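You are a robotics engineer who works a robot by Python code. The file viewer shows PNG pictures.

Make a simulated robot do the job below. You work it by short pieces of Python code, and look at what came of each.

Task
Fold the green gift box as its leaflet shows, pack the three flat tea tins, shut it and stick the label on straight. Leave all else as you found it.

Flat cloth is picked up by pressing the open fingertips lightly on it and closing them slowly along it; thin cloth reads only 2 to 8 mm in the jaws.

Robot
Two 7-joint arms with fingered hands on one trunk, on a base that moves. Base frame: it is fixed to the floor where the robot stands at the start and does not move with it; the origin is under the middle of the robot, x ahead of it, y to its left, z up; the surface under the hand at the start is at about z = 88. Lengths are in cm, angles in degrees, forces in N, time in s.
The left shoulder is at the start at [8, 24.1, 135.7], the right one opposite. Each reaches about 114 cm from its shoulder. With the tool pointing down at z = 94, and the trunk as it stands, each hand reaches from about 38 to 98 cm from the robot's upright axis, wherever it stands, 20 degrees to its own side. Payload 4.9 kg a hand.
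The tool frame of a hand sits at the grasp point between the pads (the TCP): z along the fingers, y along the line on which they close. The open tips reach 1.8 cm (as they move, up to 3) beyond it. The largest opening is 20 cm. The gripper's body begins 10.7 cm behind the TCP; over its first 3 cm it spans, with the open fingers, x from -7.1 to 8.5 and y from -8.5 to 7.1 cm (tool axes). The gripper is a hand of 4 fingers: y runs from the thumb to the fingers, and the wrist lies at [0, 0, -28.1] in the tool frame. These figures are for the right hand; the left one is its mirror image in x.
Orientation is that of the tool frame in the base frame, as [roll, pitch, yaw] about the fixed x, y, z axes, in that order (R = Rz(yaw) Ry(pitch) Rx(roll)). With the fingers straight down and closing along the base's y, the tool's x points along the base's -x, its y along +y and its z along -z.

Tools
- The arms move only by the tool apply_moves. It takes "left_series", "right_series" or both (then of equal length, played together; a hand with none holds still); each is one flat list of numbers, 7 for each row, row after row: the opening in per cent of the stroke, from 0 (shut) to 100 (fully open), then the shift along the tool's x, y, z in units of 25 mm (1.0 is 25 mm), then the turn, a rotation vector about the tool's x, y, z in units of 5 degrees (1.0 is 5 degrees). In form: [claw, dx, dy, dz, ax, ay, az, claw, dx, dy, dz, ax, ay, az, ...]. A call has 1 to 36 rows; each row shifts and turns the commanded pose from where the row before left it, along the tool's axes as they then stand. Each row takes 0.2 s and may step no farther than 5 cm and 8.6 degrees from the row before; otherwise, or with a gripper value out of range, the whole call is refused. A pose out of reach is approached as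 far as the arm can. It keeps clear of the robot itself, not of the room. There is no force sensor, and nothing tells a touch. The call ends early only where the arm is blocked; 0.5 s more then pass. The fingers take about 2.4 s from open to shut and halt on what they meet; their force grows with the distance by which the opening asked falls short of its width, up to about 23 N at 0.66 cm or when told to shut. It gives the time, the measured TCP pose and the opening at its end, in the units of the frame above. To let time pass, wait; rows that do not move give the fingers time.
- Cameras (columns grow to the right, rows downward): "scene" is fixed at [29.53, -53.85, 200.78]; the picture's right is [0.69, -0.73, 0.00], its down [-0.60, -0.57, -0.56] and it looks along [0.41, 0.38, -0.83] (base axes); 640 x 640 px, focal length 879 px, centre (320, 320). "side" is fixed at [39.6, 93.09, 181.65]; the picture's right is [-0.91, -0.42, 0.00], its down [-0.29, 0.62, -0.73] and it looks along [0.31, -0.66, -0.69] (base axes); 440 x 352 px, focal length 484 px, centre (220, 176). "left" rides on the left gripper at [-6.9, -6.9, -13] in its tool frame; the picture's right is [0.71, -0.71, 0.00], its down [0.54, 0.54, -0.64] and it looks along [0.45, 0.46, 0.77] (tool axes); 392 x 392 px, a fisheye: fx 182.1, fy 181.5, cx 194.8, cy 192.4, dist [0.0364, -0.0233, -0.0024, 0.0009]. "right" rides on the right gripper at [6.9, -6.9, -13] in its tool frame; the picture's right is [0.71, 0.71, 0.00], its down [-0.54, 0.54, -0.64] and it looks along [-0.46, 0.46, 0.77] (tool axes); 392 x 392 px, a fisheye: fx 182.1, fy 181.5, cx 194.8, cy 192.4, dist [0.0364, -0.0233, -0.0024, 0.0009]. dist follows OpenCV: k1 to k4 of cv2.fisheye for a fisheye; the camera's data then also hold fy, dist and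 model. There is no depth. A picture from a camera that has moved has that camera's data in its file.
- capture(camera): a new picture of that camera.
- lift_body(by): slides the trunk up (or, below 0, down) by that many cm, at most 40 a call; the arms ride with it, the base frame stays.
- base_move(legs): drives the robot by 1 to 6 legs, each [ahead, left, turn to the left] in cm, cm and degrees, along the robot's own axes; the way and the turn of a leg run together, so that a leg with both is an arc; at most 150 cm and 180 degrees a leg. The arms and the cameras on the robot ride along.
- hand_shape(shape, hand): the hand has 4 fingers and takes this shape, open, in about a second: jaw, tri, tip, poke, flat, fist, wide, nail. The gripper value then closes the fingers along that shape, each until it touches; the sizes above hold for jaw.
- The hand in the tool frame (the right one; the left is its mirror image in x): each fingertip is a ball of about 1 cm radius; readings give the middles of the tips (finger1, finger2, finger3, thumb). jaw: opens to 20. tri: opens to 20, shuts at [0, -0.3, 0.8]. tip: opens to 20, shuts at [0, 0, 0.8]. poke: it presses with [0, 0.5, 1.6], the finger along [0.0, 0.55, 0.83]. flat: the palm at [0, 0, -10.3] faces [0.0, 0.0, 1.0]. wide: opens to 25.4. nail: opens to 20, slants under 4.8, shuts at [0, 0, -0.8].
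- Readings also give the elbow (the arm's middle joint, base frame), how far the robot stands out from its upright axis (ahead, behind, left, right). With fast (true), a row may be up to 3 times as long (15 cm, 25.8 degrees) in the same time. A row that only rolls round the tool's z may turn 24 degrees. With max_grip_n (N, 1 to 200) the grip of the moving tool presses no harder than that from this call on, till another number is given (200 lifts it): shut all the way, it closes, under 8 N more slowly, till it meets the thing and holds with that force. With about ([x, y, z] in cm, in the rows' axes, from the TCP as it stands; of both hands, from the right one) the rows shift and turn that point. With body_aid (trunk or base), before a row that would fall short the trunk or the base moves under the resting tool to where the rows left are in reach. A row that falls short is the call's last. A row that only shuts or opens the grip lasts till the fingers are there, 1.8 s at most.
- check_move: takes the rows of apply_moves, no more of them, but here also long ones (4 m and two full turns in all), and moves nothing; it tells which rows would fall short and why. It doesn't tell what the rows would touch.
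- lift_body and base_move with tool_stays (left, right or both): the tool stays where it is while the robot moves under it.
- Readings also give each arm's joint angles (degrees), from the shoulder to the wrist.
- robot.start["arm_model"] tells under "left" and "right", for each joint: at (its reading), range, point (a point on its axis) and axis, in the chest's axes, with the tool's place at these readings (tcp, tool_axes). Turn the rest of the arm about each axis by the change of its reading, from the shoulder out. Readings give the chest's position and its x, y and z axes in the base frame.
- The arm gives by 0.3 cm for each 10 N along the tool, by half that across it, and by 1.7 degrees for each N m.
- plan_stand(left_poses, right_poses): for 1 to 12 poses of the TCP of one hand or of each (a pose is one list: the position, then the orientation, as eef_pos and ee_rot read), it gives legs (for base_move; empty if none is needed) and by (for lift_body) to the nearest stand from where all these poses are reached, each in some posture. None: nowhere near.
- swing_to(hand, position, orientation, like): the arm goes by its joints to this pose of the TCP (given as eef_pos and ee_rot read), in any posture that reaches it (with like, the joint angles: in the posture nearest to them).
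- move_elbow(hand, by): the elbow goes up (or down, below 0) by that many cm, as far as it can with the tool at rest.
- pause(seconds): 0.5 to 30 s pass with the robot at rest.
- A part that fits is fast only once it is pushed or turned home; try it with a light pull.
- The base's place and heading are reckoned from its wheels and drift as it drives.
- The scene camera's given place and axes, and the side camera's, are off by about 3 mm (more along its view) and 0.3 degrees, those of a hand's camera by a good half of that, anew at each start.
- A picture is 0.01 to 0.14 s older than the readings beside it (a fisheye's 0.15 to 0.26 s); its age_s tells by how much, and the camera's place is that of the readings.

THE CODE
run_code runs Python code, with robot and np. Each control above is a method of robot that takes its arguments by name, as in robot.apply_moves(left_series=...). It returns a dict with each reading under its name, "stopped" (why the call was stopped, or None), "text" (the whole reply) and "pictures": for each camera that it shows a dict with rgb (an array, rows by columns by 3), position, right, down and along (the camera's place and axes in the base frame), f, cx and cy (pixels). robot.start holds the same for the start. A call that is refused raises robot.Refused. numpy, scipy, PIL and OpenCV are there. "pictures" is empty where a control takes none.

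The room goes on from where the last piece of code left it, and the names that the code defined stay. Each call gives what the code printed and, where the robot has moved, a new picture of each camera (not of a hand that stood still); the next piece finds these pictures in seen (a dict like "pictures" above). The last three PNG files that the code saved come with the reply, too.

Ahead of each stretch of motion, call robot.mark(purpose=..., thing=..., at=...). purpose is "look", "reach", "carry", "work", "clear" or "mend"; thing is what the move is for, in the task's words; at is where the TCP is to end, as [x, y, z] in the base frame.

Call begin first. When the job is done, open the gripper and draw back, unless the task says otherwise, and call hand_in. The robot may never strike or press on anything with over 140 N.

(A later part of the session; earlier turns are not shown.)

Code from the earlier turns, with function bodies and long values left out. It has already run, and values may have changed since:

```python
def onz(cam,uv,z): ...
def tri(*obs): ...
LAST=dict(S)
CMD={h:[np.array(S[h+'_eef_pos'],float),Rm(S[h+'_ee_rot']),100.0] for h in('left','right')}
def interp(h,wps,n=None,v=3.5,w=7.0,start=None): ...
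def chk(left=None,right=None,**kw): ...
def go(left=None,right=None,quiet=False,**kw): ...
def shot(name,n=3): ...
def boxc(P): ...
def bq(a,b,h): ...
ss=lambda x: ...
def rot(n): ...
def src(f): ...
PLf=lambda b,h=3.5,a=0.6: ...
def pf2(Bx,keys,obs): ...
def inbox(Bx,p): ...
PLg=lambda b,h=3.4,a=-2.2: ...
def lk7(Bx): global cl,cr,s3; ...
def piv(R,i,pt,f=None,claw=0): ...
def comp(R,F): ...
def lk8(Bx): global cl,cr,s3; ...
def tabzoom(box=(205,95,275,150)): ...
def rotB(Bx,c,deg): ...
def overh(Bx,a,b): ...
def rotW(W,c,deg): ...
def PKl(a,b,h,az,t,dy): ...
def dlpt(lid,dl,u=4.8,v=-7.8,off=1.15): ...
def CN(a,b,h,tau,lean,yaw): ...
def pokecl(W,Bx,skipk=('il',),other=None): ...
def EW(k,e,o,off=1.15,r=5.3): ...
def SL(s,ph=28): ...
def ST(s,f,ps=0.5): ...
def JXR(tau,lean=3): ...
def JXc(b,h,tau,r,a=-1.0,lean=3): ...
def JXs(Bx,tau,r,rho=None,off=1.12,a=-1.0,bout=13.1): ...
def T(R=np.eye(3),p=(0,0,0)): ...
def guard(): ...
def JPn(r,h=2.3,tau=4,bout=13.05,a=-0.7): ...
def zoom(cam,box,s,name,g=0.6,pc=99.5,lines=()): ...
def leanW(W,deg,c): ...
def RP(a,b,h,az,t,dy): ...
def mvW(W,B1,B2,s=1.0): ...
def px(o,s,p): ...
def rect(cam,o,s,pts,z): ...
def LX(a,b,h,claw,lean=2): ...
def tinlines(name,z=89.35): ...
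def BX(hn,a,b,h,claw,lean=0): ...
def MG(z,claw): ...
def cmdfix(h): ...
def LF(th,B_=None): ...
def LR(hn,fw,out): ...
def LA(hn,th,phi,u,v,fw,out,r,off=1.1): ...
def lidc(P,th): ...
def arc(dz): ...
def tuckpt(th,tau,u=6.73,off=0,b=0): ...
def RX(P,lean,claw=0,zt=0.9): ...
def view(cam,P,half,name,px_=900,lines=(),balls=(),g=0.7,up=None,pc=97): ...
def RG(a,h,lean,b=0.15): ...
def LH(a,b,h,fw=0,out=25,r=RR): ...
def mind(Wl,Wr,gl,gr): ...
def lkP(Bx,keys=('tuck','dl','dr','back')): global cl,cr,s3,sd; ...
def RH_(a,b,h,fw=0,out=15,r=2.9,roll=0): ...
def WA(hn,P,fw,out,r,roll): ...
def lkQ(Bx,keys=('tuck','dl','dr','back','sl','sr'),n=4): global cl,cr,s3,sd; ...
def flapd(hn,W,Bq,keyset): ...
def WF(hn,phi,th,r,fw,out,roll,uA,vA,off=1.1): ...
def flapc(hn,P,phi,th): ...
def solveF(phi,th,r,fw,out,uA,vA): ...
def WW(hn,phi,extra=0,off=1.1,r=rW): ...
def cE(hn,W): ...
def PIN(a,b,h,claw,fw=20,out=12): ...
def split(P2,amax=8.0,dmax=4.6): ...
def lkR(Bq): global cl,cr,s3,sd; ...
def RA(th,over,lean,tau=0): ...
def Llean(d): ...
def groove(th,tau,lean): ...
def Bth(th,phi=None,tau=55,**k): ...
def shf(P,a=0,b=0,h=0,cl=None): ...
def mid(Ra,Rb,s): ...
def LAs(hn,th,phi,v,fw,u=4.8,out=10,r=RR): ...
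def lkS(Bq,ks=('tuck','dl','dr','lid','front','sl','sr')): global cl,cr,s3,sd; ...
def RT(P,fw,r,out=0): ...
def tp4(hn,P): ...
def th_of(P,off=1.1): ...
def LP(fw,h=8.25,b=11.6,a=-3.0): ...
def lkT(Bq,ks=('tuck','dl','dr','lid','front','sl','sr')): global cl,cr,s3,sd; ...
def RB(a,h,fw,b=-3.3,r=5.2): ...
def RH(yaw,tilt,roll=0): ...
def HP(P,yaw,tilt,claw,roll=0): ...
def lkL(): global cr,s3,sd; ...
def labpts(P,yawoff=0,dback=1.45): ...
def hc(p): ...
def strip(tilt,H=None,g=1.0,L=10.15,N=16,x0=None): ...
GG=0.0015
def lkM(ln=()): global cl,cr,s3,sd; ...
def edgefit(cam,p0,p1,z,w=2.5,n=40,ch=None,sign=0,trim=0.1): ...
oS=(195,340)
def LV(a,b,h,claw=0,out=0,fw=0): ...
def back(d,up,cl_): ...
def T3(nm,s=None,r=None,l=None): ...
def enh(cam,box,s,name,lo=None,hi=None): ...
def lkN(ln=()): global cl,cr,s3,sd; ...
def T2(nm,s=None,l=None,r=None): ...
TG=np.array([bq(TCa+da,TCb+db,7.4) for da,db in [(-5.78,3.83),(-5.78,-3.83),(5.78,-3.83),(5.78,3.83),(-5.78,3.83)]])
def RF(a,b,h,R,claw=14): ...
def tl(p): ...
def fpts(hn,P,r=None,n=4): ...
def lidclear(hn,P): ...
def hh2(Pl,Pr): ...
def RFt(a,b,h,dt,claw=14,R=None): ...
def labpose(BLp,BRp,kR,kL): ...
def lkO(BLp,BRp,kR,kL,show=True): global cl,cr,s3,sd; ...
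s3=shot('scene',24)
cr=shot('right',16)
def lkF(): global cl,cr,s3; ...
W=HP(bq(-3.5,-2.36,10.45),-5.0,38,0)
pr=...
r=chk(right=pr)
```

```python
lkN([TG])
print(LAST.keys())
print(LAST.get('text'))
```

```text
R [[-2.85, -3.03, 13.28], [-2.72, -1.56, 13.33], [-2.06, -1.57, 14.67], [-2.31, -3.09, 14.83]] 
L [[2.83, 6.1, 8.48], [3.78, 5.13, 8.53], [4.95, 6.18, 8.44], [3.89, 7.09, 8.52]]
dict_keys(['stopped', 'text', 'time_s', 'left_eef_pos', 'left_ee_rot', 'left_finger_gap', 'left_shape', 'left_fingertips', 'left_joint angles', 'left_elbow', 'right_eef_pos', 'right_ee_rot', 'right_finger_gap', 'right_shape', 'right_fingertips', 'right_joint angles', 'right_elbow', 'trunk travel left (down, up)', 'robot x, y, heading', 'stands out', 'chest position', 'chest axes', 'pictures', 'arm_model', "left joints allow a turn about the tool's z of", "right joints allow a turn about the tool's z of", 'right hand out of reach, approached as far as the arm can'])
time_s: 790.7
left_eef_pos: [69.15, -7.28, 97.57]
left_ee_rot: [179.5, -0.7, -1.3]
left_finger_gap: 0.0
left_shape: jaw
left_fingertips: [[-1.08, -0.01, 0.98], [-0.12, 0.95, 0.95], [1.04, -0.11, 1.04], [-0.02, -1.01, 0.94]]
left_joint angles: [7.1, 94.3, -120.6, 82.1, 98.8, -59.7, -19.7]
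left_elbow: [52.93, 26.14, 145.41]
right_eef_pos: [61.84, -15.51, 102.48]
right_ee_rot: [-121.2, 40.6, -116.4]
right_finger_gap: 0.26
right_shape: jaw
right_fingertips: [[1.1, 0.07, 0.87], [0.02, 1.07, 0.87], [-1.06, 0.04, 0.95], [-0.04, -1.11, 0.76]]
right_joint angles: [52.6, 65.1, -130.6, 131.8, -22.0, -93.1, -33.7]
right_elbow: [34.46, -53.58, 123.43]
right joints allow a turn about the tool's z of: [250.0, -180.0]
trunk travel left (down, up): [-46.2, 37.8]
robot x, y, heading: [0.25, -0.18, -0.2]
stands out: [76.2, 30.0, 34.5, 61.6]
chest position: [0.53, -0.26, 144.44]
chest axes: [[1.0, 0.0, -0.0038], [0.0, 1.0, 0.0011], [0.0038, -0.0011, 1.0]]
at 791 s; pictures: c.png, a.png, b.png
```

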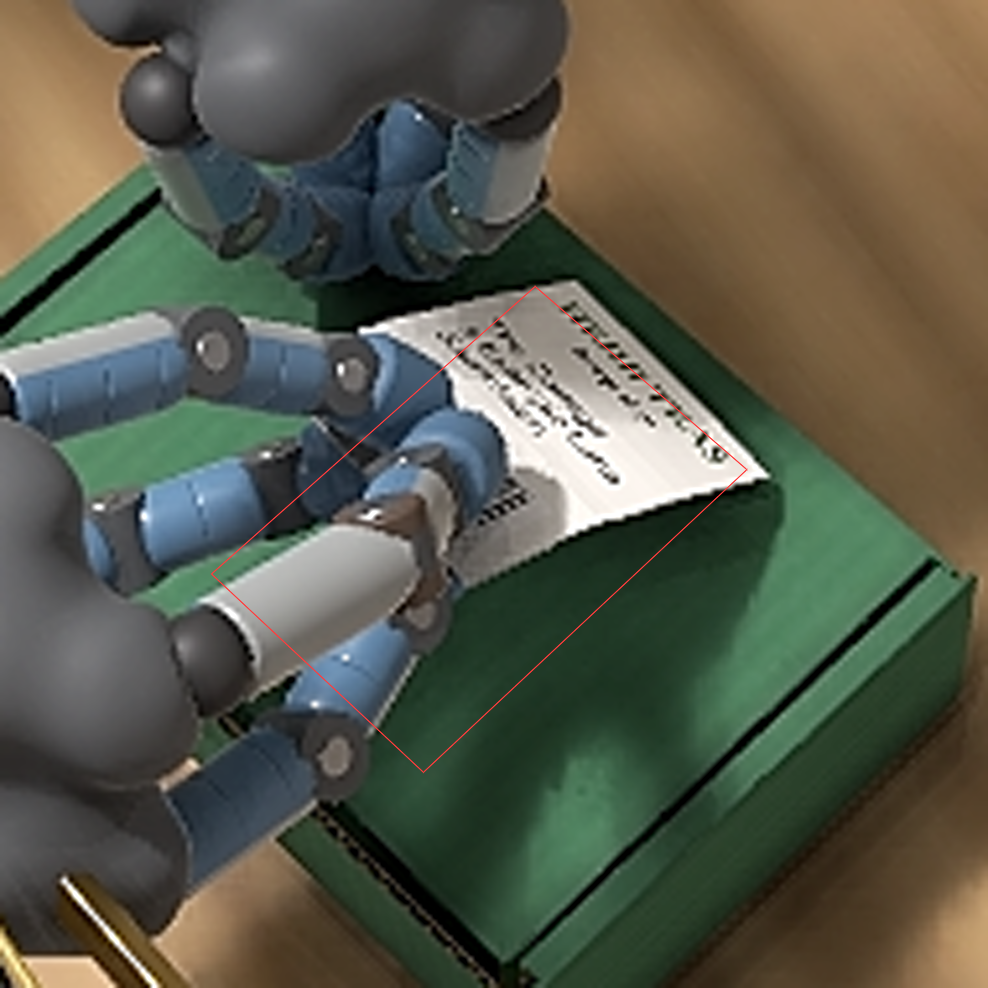

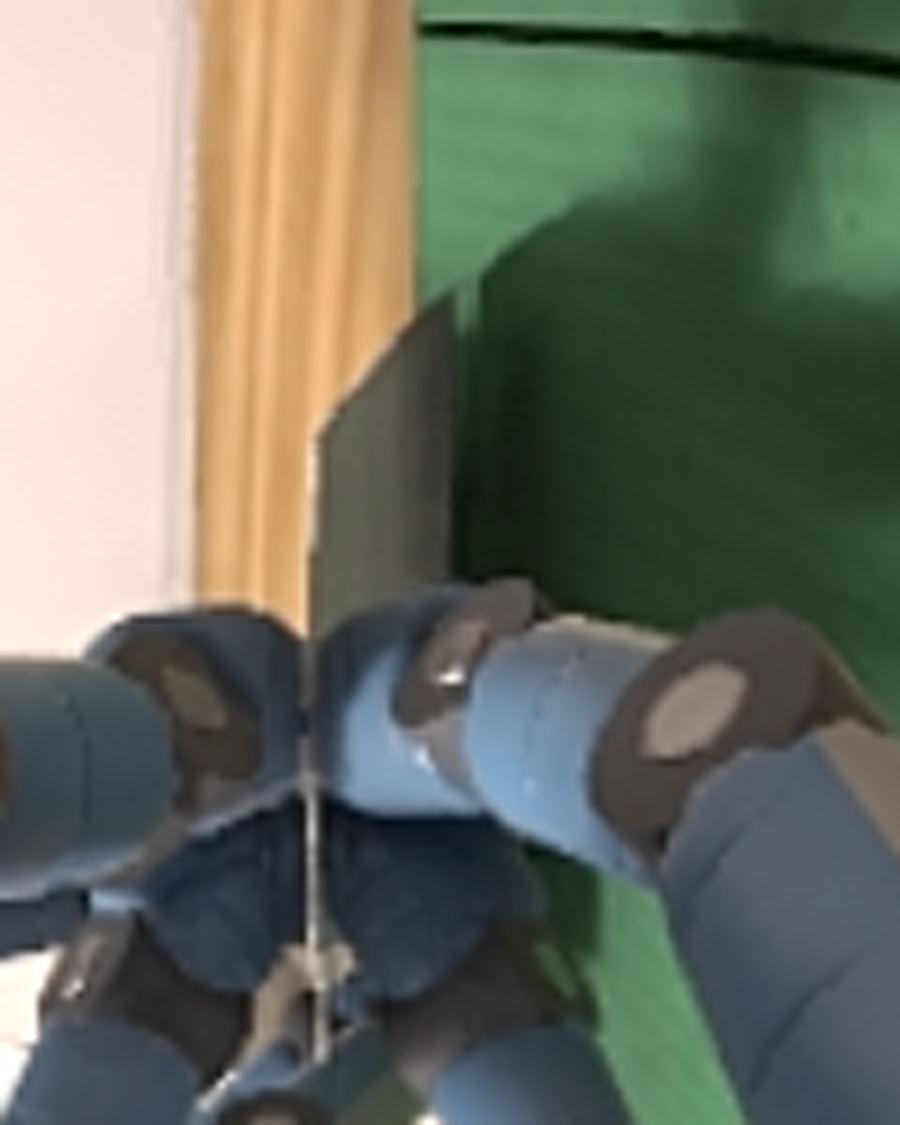

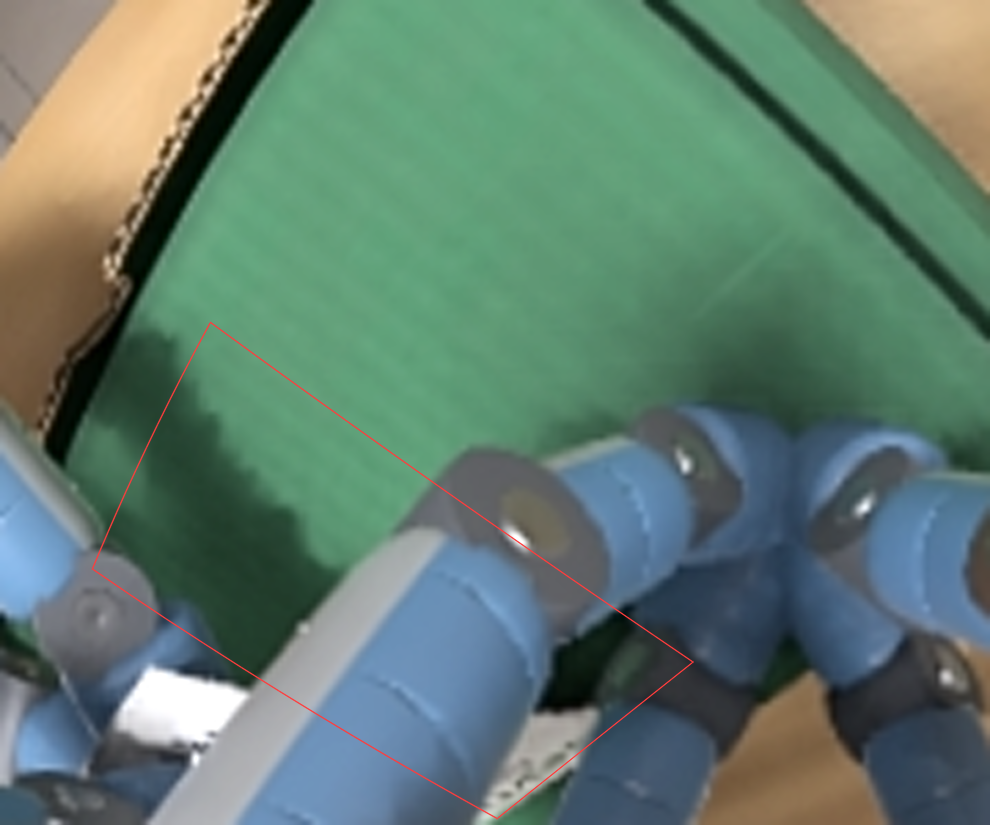

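```python
BRs=px(oS,5.2,(771,478)); BLs=px(oS,5.2,(579,281)); BRr=px((150,70),7.5,(455,290))
q=tri((s3,BRs),(cr,BRr)); print(q)
try:
    print(boxc(q[0]))
except Exception as e:
    print(boxc(q))
for z in (95.6,96.1,96.6):
    print(z,boxc(onz(s3,BRs,z)).round(2),boxc(onz(s3,BLs,z)).round(2),edgefit(s3,BRs,BLs,z))
print('lid back',edgefit(s3,px(oS,5.2,(930,553)),px(oS,5.2,(690,340)),95.5,ch=(1,-1,0)))
for tl in (10,14,18,23):
    x,z,a=strip(tl,None,GG); print(tl,x[-1].round(2),z[-1].round(2),a[-1].round(1))
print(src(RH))
```

```text
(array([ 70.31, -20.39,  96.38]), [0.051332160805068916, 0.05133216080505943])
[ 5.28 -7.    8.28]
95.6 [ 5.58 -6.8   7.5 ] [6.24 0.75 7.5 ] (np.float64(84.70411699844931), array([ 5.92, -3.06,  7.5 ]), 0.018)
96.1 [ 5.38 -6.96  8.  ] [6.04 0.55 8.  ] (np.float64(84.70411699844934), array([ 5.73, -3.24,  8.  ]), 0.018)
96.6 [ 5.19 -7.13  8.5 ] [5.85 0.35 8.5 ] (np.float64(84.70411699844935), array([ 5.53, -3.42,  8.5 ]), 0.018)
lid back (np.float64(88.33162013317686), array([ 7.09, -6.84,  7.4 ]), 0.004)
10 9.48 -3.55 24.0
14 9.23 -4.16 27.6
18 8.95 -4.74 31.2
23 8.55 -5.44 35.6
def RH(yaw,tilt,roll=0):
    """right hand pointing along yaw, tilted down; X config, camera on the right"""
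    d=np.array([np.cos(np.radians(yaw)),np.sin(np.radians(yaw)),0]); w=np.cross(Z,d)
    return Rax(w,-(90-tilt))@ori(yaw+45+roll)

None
at 791 s; pictures: none, as the robot has not moved
```

```python
for g in (0.0015,0.0018,0.002,0.0022,0.0025):
    print(g,[(tl,strip(tl,None,g)[0][-1].round(2),strip(tl,None,g)[1][-1].round(2)) for tl in (12,16,23)])
G2=0.002
x,z,a=strip(16,None,G2)
Ph=HP(bq(5.2-x[-1],-1.97,7.45+0.75-z[-1]),-1.4,16,0)
pth=interp('right',[Ph],n=7)
for P in pth:
    c=P[0]+P[1]@np.array([0,0,0.8]); tl=np.degrees(np.arcsin(-P[1][2,2])); x,z,a=strip(tl,None,G2); print(boxc(c).round(2),round(tl,1),(boxc(c)[0]+x[-1]).round(2),(boxc(c)[2]+z[-1]).round(2),hh2(CMD['left'],P))
print(chk(right=pth)['text'])
```

```text
0.0015 [(12, np.float64(9.36), np.float64(-3.86)), (16, np.float64(9.1), np.float64(-4.45)), (23, np.float64(8.55), np.float64(-5.44))]
0.0018 [(12, np.float64(9.22), np.float64(-4.16)), (16, np.float64(8.94), np.float64(-4.74)), (23, np.float64(8.38), np.float64(-5.68))]
0.002 [(12, np.float64(9.13), np.float64(-4.35)), (16, np.float64(8.84), np.float64(-4.91)), (23, np.float64(8.27), np.float64(-5.84))]
0.0022 [(12, np.float64(9.03), np.float64(-4.54)), (16, np.float64(8.73), np.float64(-5.09)), (23, np.float64(8.16), np.float64(-5.98))]
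0.0025 [(12, np.float64(8.88), np.float64(-4.8)), (16, np.float64(8.58), np.float64(-5.33)), (23, np.float64(7.99), np.float64(-6.19))]
[-2.59 -2.33 14.02] 22.4 5.72 8.26 2.9
[-2.78 -2.26 13.85] 21.3 5.63 8.24 3.2
[-2.97 -2.2  13.69] 20.1 5.54 8.23 3.5
[-3.16 -2.13 13.52] 18.9 5.45 8.22 3.7
[-3.35 -2.07 13.36] 17.7 5.35 8.21 3.9
[-3.54 -2.   13.2 ] 16.6 5.25 8.2 4.0
[-3.64 -1.97 13.11] 16.0 5.2 8.2 4.1
every row is in reach
right fingertips at the last pose, as now bent (base frame): [[61.2, -16.0, 100.5], [61.4, -14.4, 100.5], [61.8, -14.5, 101.9], [61.7, -16.1, 102.0]]
every row is in reach
right fingertips at the last pose, as now bent (base frame): [[61.2, -16.0, 100.5], [61.4, -14.4, 100.5], [61.8, -14.5, 101.9], [61.7, -16.1, 102.0]]
at 791 s; pictures: scene, side
```

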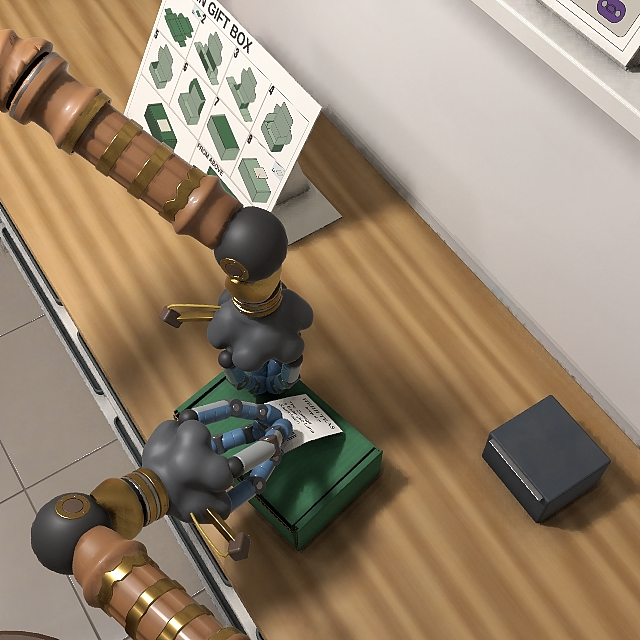

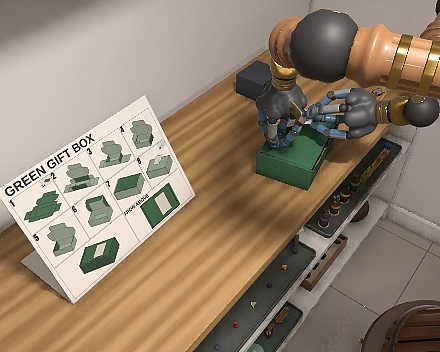

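```python
G2=0.0022
x,z,a=strip(16,None,G2)
Ph=HP(bq(5.2-x[-1],-1.97,7.45+0.7-z[-1]),-1.4,16,0)
pth=interp('right',[Ph],n=7)
robot.mark(purpose='mend',thing='label',at=list(map(float,Ph[0].round(1))))
r=go(right=pth+[Ph]*2)
lkN([TG])
```

```text
t 792.8 stopped None
right jaw p [ 60.79 -15.24 101.5 ] err [-0.02 -0.05 -0.06] rerr [ 0.22  0.11 -0.24] gap 0.22 q [52.8, 65.0, -137.5, 129.4, -33.8, -91.9, -29.4] elb [33.89, -53.61, 122.71]
   tips tool [[1.1, 0.07, 0.87], [0.02, 1.07, 0.87], [-1.06, 0.04, 0.95], [-0.04, -1.11, 0.76]]
   tips base [[61.38, -15.98, 100.46], [61.43, -14.51, 100.52], [61.92, -14.5, 101.93], [61.72, -16.03, 102.07]]
R [[-3.73, -2.75, 12.36], [-3.7, -1.28, 12.42], [-3.2, -1.25, 13.83], [-3.38, -2.79, 13.97]] 
L [[2.83, 6.1, 8.48], [3.78, 5.13, 8.53], [4.95, 6.18, 8.44], [3.89, 7.09, 8.52]]
at 793 s; pictures: scene, right, side, c.png, a.png, b.png
```

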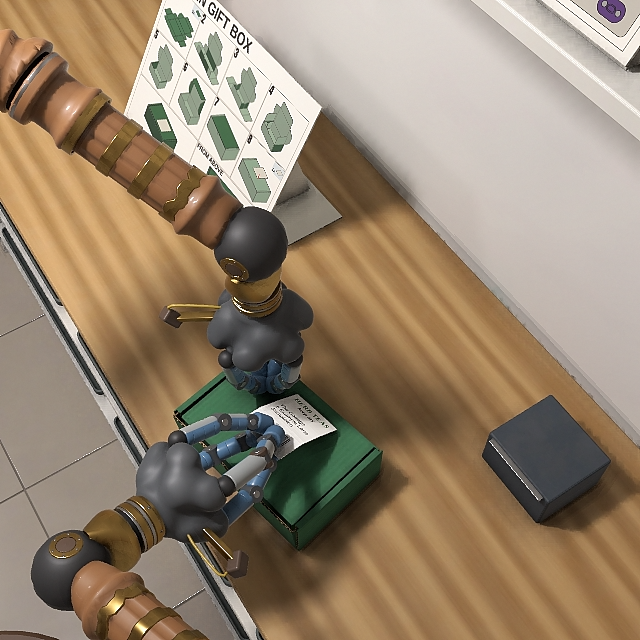

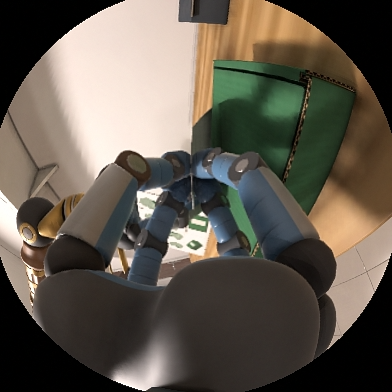

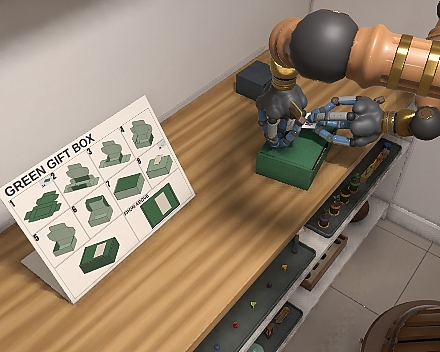

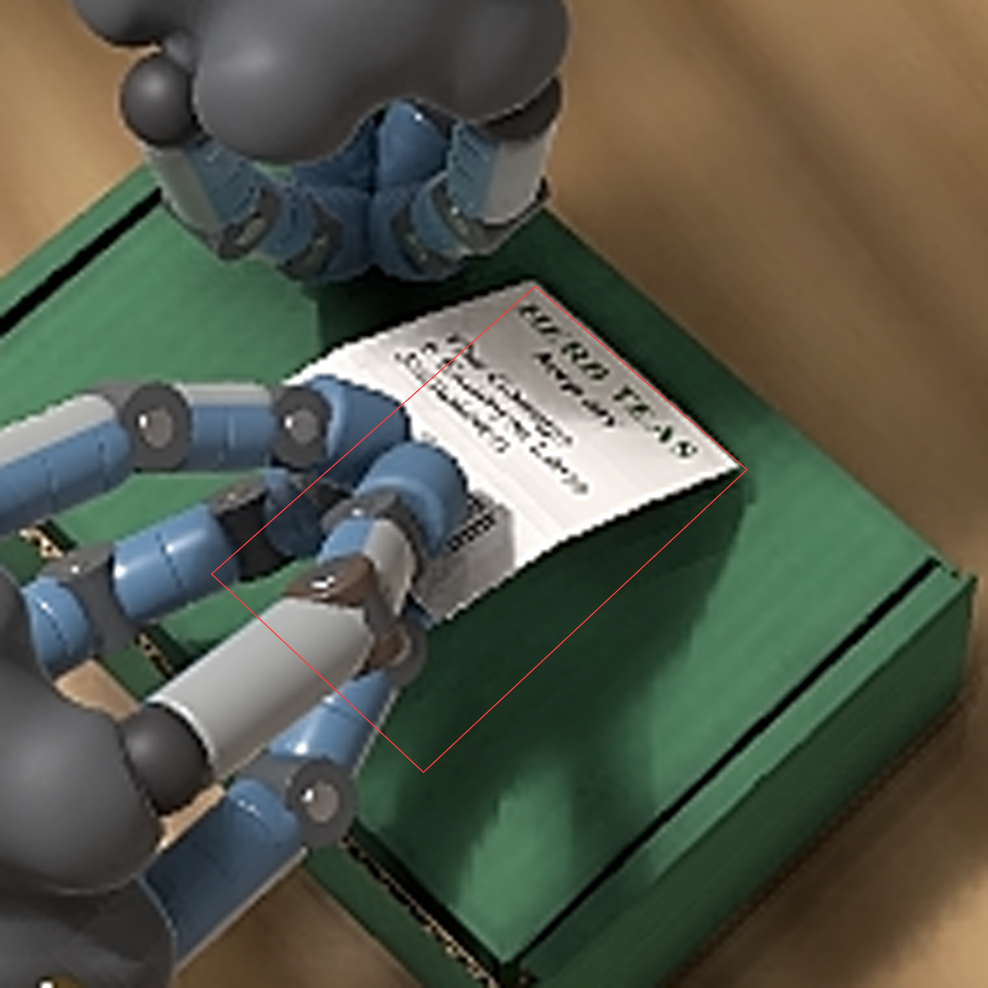

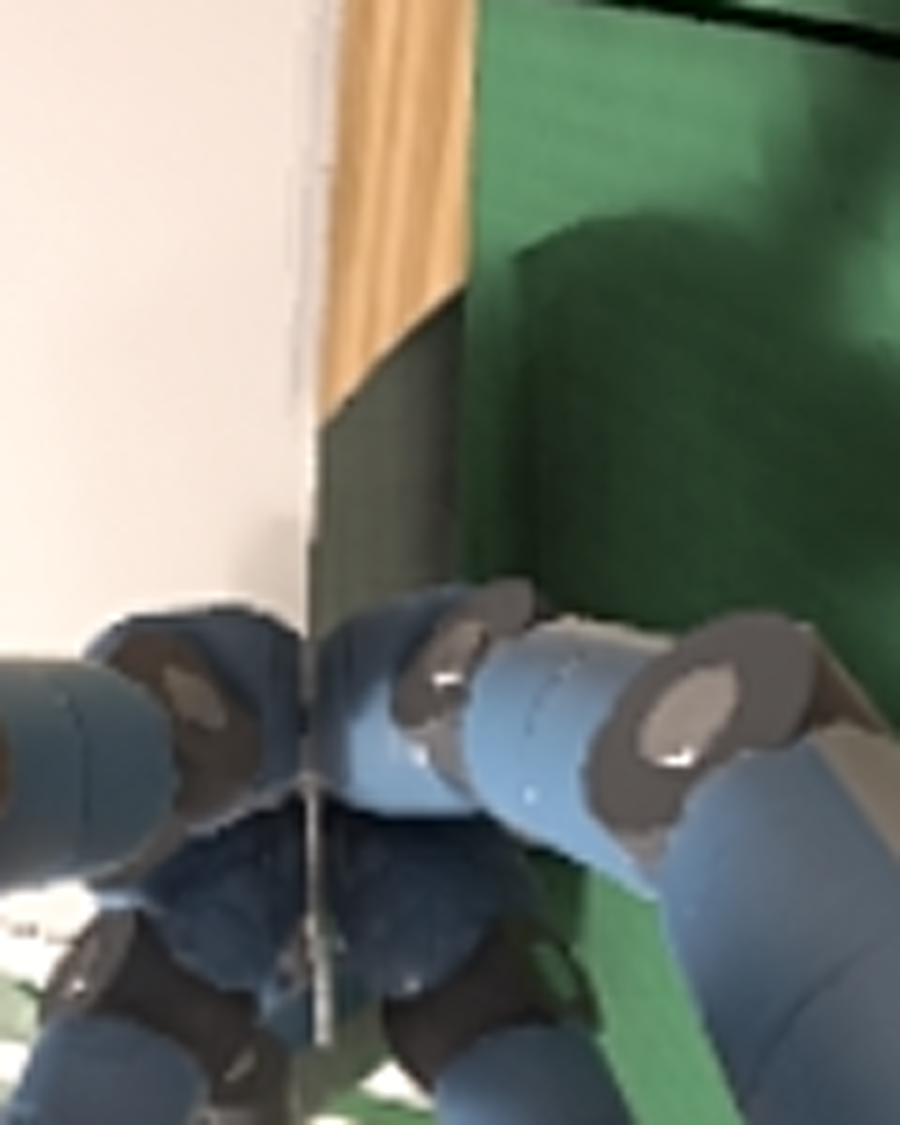

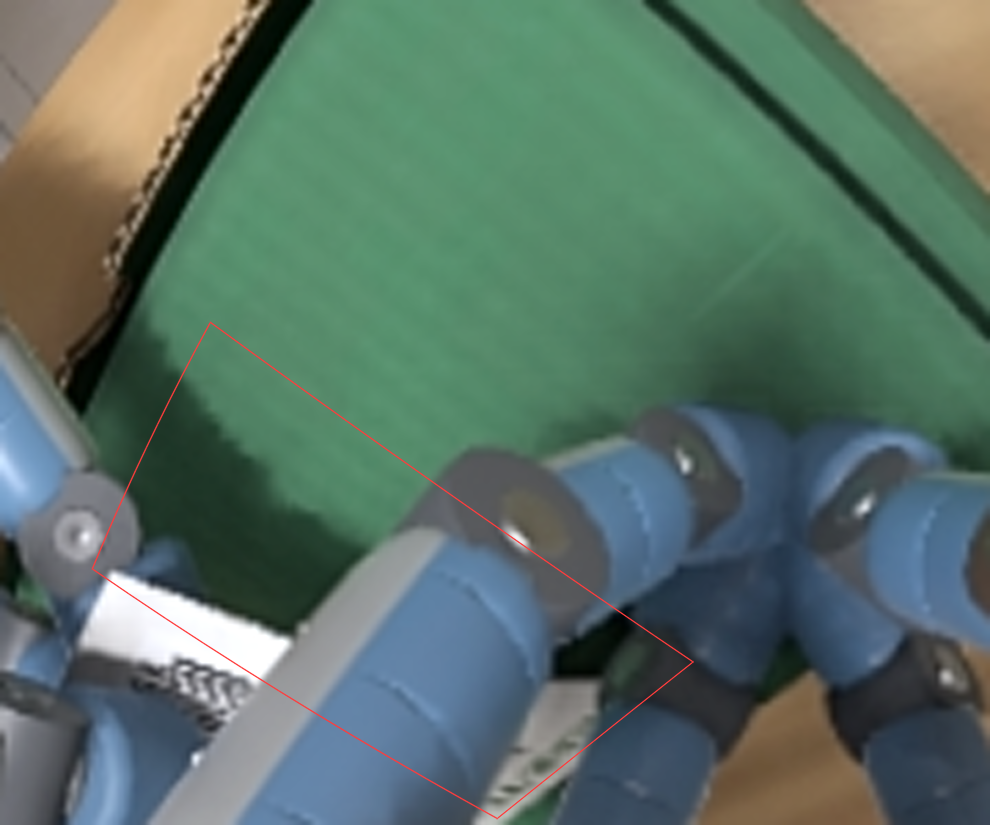

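```python
s3=shot('scene',20)
BRs=px(oS,5.2,(742,467)); BLs=px(oS,5.2,(533,281)); BRr=px((150,70),7.5,(465,287))
q=tri((s3,BRs),(cr,BRr)); print(boxc(q[0]),q[1])
for z in (95.6,96.1,96.4):
    print(z,boxc(onz(s3,BRs,z)).round(2),boxc(onz(s3,BLs,z)).round(2),edgefit(s3,BRs,BLs,z))
print('lid back R part',edgefit(s3,px(oS,5.2,(930,553)),px(oS,5.2,(720,367)),95.5,ch=(1,-1,0)))
print('lid back long',edgefit(s3,px(oS,5.2,(930,553)),px(oS,5.2,(555,218)),95.5,ch=(1,-1,0)))
print('lid right gap',edgefit(s3,px(oS,5.2,(540,943)),px(oS,5.2,(932,560)),95.45,w=2,sign=-1))
print('lid left gap',edgefit(s3,px(oS,5.2,(0,335)),px(oS,5.2,(160,205)),95.45,w=2,sign=1))
# label edge in right cam
p0=px((150,70),7.5,(464,295)); p1=px((150,70),7.5,(463,580))
print('right cam far edge',edgefit(cr,p0,p1,96.4,w=2))
p0=px((150,70),7.5,(474,10)); p1=px((150,70),7.5,(467,270))
print('right cam lid back',edgefit(cr,p0,p1,95.85,w=2))
zoom(s3,(150,340,400,560),4,'c.png',g=0.9)
```

```text
[ 4.92 -6.34  8.45] [0.0241286562860509, 0.02412865628605315]
95.6 [ 5.29 -6.05  7.5 ] [5.4  1.62 7.5 ] (np.float64(88.02186664828834), array([ 5.37, -2.25,  7.5 ]), 0.01)
96.1 [ 5.1  -6.22  8.  ] [5.2  1.41 8.  ] (np.float64(88.0218666482883), array([ 5.18, -2.44,  8.  ]), 0.01)
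96.4 [ 4.98 -6.32  8.3 ] [5.09 1.29 8.3 ] (np.float64(88.02186664828828), array([ 5.06, -2.55,  8.3 ]), 0.01)
lid back R part (np.float64(88.31816779691177), array([ 7.09, -7.38,  7.4 ]), 0.005)
lid back long (np.float64(88.25651892972427), array([ 7.13, -4.37,  7.4 ]), 0.007)
lid right gap (np.float64(-1.32921322169869), array([ -0.38, -11.12,   7.35]), 0.013)
lid left gap (np.float64(-0.9459315868563496), array([-2.63, 10.43,  7.35]), 0.007)
right cam far edge (np.float64(97.96843084887952), array([ 5.13, -3.47,  8.3 ]), 0.191)
right cam lid back (np.float64(87.38121742530573), array([ 6.72, -8.63,  7.75]), 0.057)
at 793 s; pictures: c.png
```

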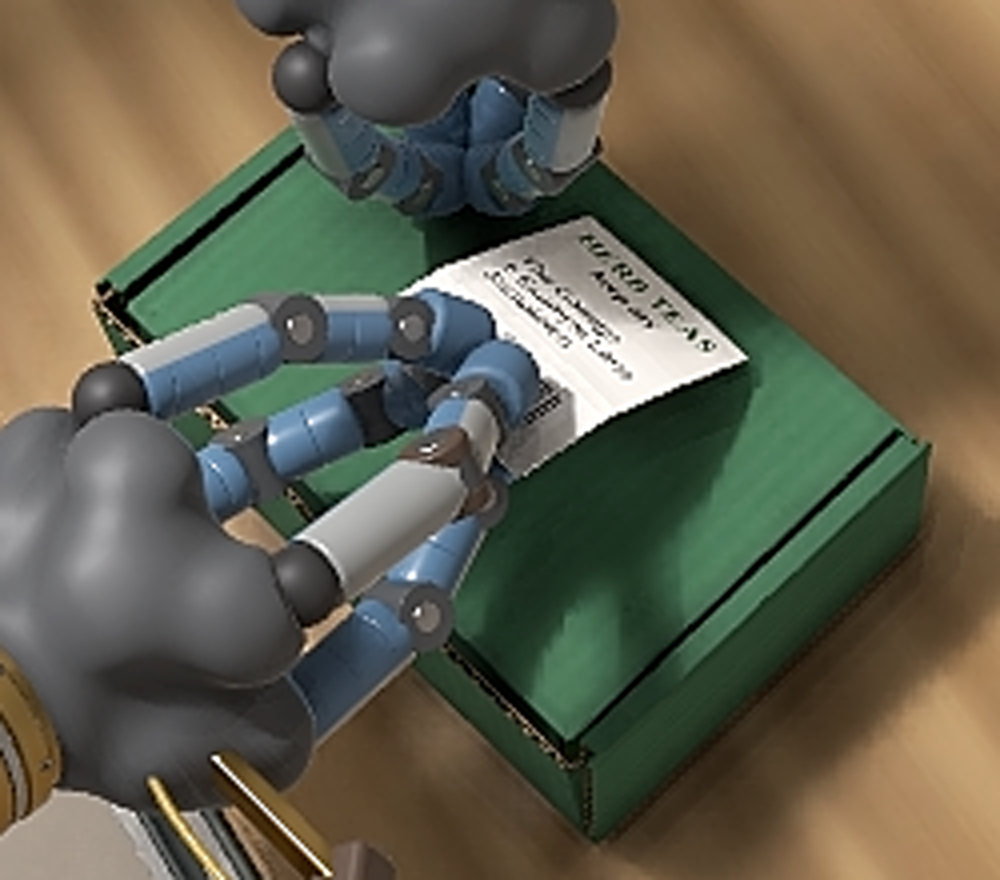

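```python
x,z,a=strip(16,None,G2); print(x[-1],z[-1])
a0=5.2-x[-1]+0.12; b0=-1.87; yw=-0.95
land=[]
for tl,hp in [(16,12.8),(16,12.35),(17,11.9),(20,11.45),(24,11.0),(28,10.65),(32,10.4),(34,10.3)]:
    H=hp-7.45+0.1
    x2,z2,a2=strip(tl,H,G2); ap=a0-(x2[-1]-x[-1]) if hp<12.4 else a0
    P=HP(bq(ap,b0,hp),yw,tl,0); land.append(P)
    print(tl,hp,round(ap,2),'contact from',round(ap+x2[np.argmax(z2<-H+0.05)],2) if (z2<-H+0.05).any() else None,a2[-1].round(1),lidclear('right',P),hh2(CMD['left'],P),hh2(LV(3.6,-2.35,8.3),P))
print(chk(right=land)['text'])
```

```text
8.734784403266225 -5.085770617067351
16 12.8 -3.41 contact from None 34.8 {'f1': 2.06, 'f2': 2.06, 'f3': 4.9, 'th': 4.9} 3.9 -1.0
16 12.35 -3.47 contact from 5.32 33.9 {'f1': 1.61, 'f2': 1.61, 'f3': 4.45, 'th': 4.45} 3.9 -0.8
17 11.9 -3.73 contact from 5.32 29.0 {'f1': 1.3, 'f2': 1.3, 'f3': 4.0, 'th': 4.0} 4.0 -0.4
20 11.45 -3.96 contact from 5.32 23.2 {'f1': 1.19, 'f2': 1.19, 'f3': 3.53, 'th': 3.53} 4.1 0.1
24 11.0 -4.14 contact from 5.32 17.1 {'f1': 1.05, 'f2': 1.06, 'f3': 3.07, 'th': 3.07} 4.1 0.4
28 10.65 -4.23 contact from 5.32 12.0 {'f1': 0.95, 'f2': 0.95, 'f3': 2.69, 'th': 2.69} 4.0 0.6
32 10.4 -4.27 contact from 5.32 7.8 {'f1': 0.89, 'f2': 0.89, 'f3': 2.42, 'th': 2.42} 3.8 0.7
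34 10.3 -4.27 contact from 5.32 6.0 {'f1': 0.88, 'f2': 0.88, 'f3': 2.3, 'th': 2.3} 3.7 0.7
every row is in reach
right fingertips at the last pose, as now bent (base frame): [[60.4, -15.9, 97.8], [60.5, -14.3, 97.7], [61.3, -14.4, 99.0], [61.3, -16.0, 99.1]]
every row is in reach
right fingertips at the last pose, as now bent (base frame): [[60.4, -15.9, 97.8], [60.5, -14.3, 97.7], [61.3, -14.4, 99.0], [61.3, -16.0, 99.1]]
at 793 s; pictures: scene, side
```

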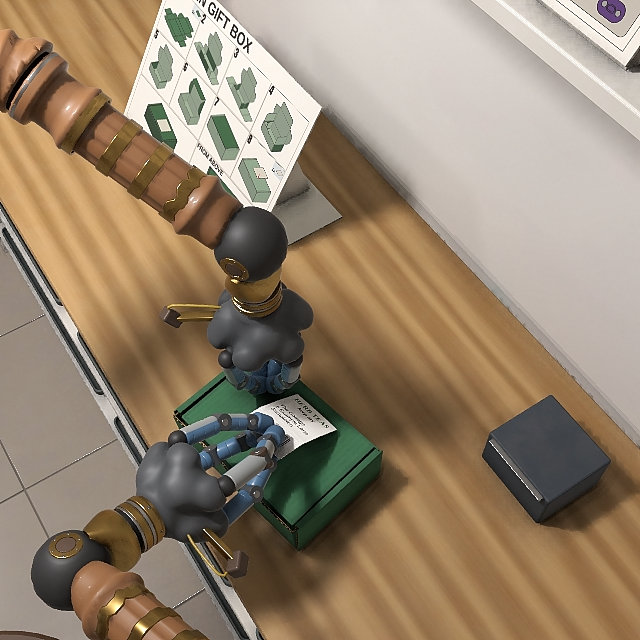

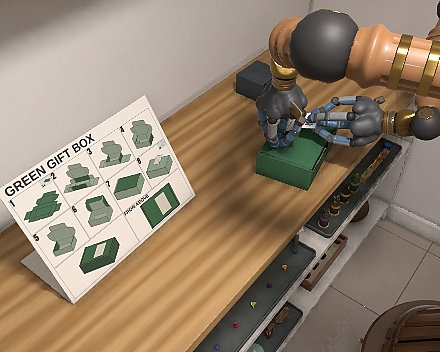

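```python
P0=HP(bq(a0,b0,13.0),yw,16,0)
robot.mark(purpose='work',thing='label',at=list(map(float,land[2][0].round(1))))
r=go(right=[P0,land[0],HP(bq(a0,b0,12.55),yw,16,0),land[1],HP(bq(-3.6,b0,12.12),yw,16.4,0),land[2],land[2]])
lkN([TG])
BRs=px(oS,5.2,(738,475)); BLs=px(oS,5.2,(528,290))
print(edgefit(s3,BRs,BLs,95.6,w=3))
```

```text
t 794.3 stopped None
right jaw p [ 60.57 -15.16 100.18] err [-0.05 -0.07 -0.05] rerr [ 0.19  0.11 -0.21] gap 0.22 q [52.7, 64.7, -138.1, 128.4, -33.5, -90.9, -28.9] elb [33.94, -53.49, 122.47]
   tips tool [[1.1, 0.07, 0.87], [0.02, 1.07, 0.87], [-1.06, 0.04, 0.95], [-0.04, -1.11, 0.76]]
   tips base [[61.14, -15.9, 99.13], [61.19, -14.43, 99.19], [61.71, -14.41, 100.59], [61.52, -15.94, 100.73]]
R [[-3.96, -2.67, 11.03], [-3.94, -1.2, 11.09], [-3.42, -1.17, 12.49], [-3.58, -2.7, 12.63]] 
L [[2.83, 6.1, 8.48], [3.78, 5.13, 8.53], [4.95, 6.18, 8.44], [3.89, 7.09, 8.52]]
(np.float64(88.3373013942976), array([ 5.29, -2.32,  7.5 ]), 0.08)
at 794 s; pictures: scene, right, side, c.png, a.png, b.png
```

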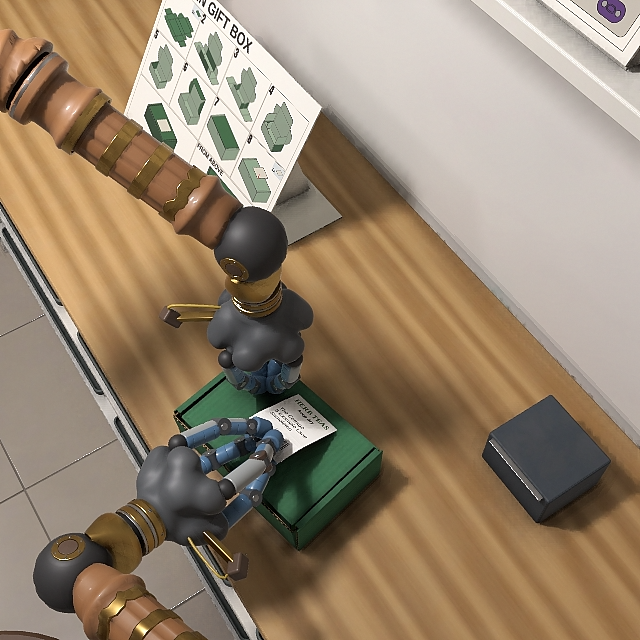

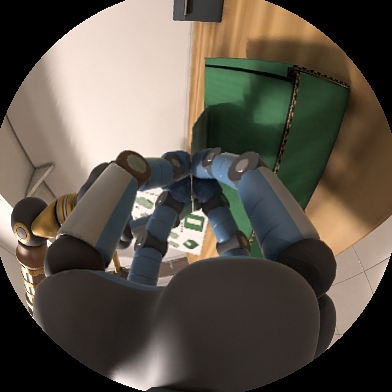

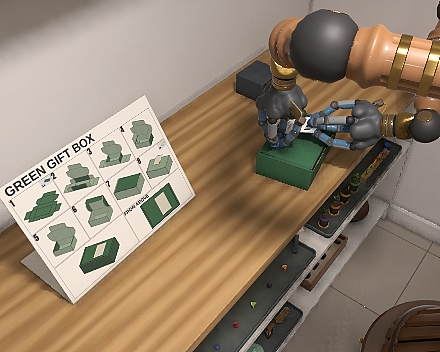

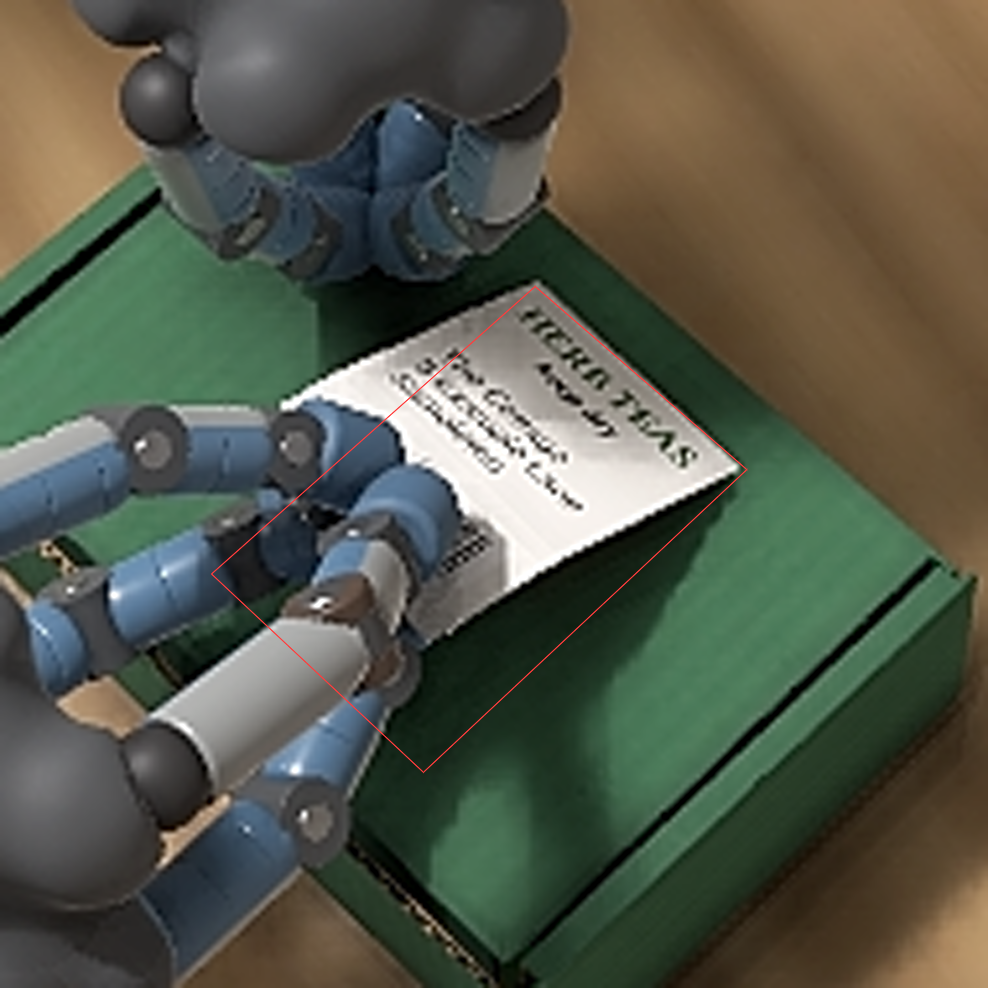

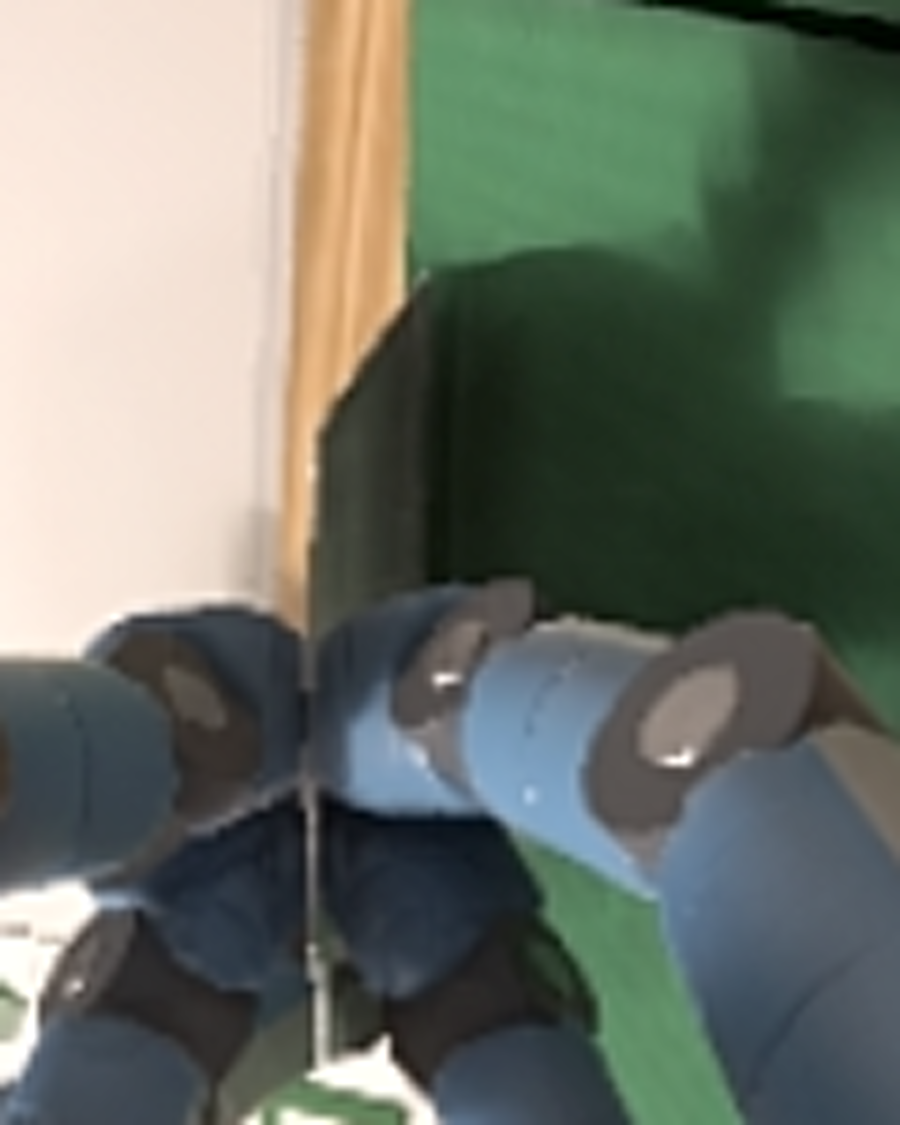

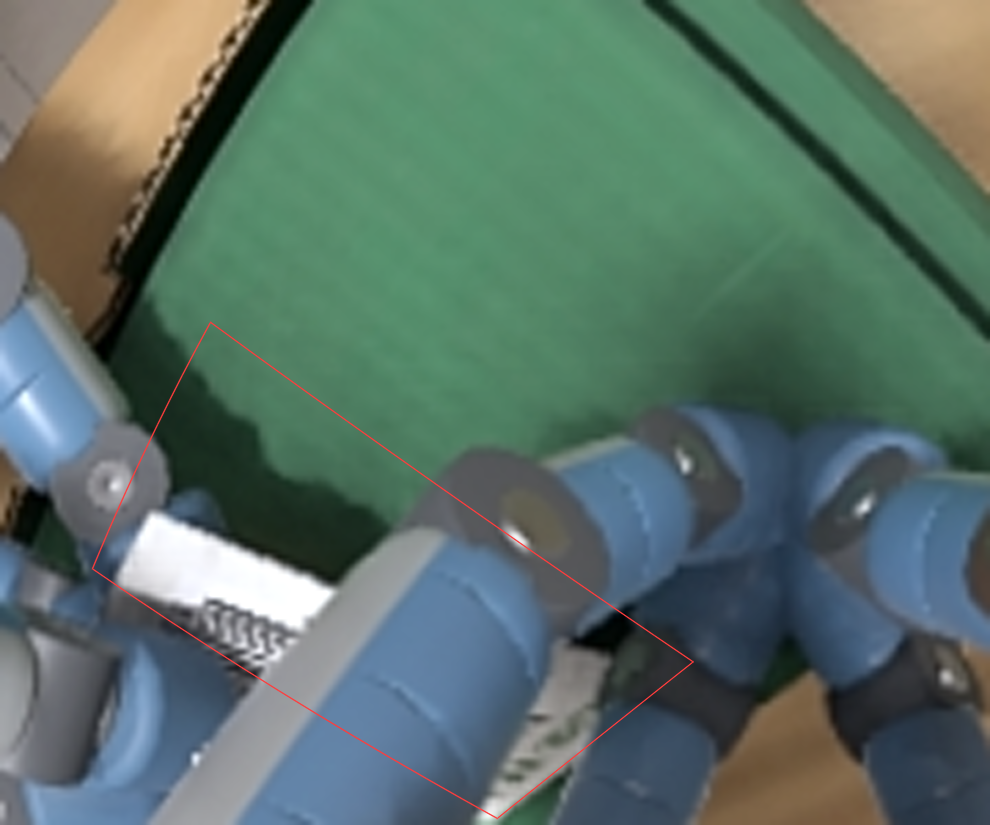

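```python
s3=shot('scene',20)
BRs=px(oS,5.2,(742,469)); BLs=px(oS,5.2,(538,281))
print(edgefit(s3,BRs,BLs,95.6,w=2.5), boxc(onz(s3,BRs,95.6)).round(2), boxc(onz(s3,BLs,95.6)).round(2))
BRr=px((150,70),7.5,(428,268)); q=tri((s3,BRs),(cr,BRr)); print(boxc(q[0]),q[1])
```

```text
(np.float64(87.31959074738636), array([ 5.37, -2.32,  7.5 ]), 0.008) [ 5.24 -6.09  7.5 ] [5.49 1.52 7.5 ]
[ 5.18 -6.28  7.68] [0.11874329757607877, 0.11874329757607999]
at 794 s; pictures: none, as the robot has not moved
```

```python
land2=[]
for k,(tl,hp,ap) in enumerate([(18.5,11.67,-3.85),(20,11.45,-3.96),(22,11.2,-4.06),(24,11.0,-4.14),(26,10.8,-4.2),(28,10.62,-4.24),(30,10.45,-4.27),(32,10.3,-4.29),(34,10.15,-4.3)]):
    s=(k+1)/9
    land2.append(HP(bq(ap,b0-0.1*s,hp),yw+0.4*s,tl,0))
print(lidclear('right',land2[-1]))
robot.mark(purpose='work',thing='label',at=list(map(float,land2[-1][0].round(1))))
r=go(right=land2+[land2[-1]])
lkN([TG])
```

```text
{'f1': 0.73, 'f2': 0.73, 'f3': 2.15, 'th': 2.15}
t 796.5 stopped None
right jaw p [ 60.13 -14.99  98.66] err [-0.02  0.2  -0.04] rerr [ 0.2  -0.07  0.19] gap 0.23 q [53.8, 68.0, -130.5, 132.5, -10.6, -85.3, -34.8] elb [34.47, -54.97, 125.44]
   tips tool [[1.1, 0.07, 0.87], [0.02, 1.07, 0.87], [-1.06, -0.01, 0.84], [-0.04, -1.11, 0.76]]
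   tips base [[60.39, -15.72, 97.49], [60.43, -14.25, 97.54], [61.25, -14.26, 98.82], [61.21, -15.75, 98.91]]
R [[-4.72, -2.5, 9.39], [-4.71, -1.03, 9.44], [-3.88, -1.02, 10.72], [-3.9, -2.52, 10.81]] 
L [[2.83, 6.1, 8.48], [3.78, 5.13, 8.53], [4.95, 6.18, 8.44], [3.89, 7.09, 8.52]]
at 796 s; pictures: scene, right, side, c.png, a.png, b.png
```

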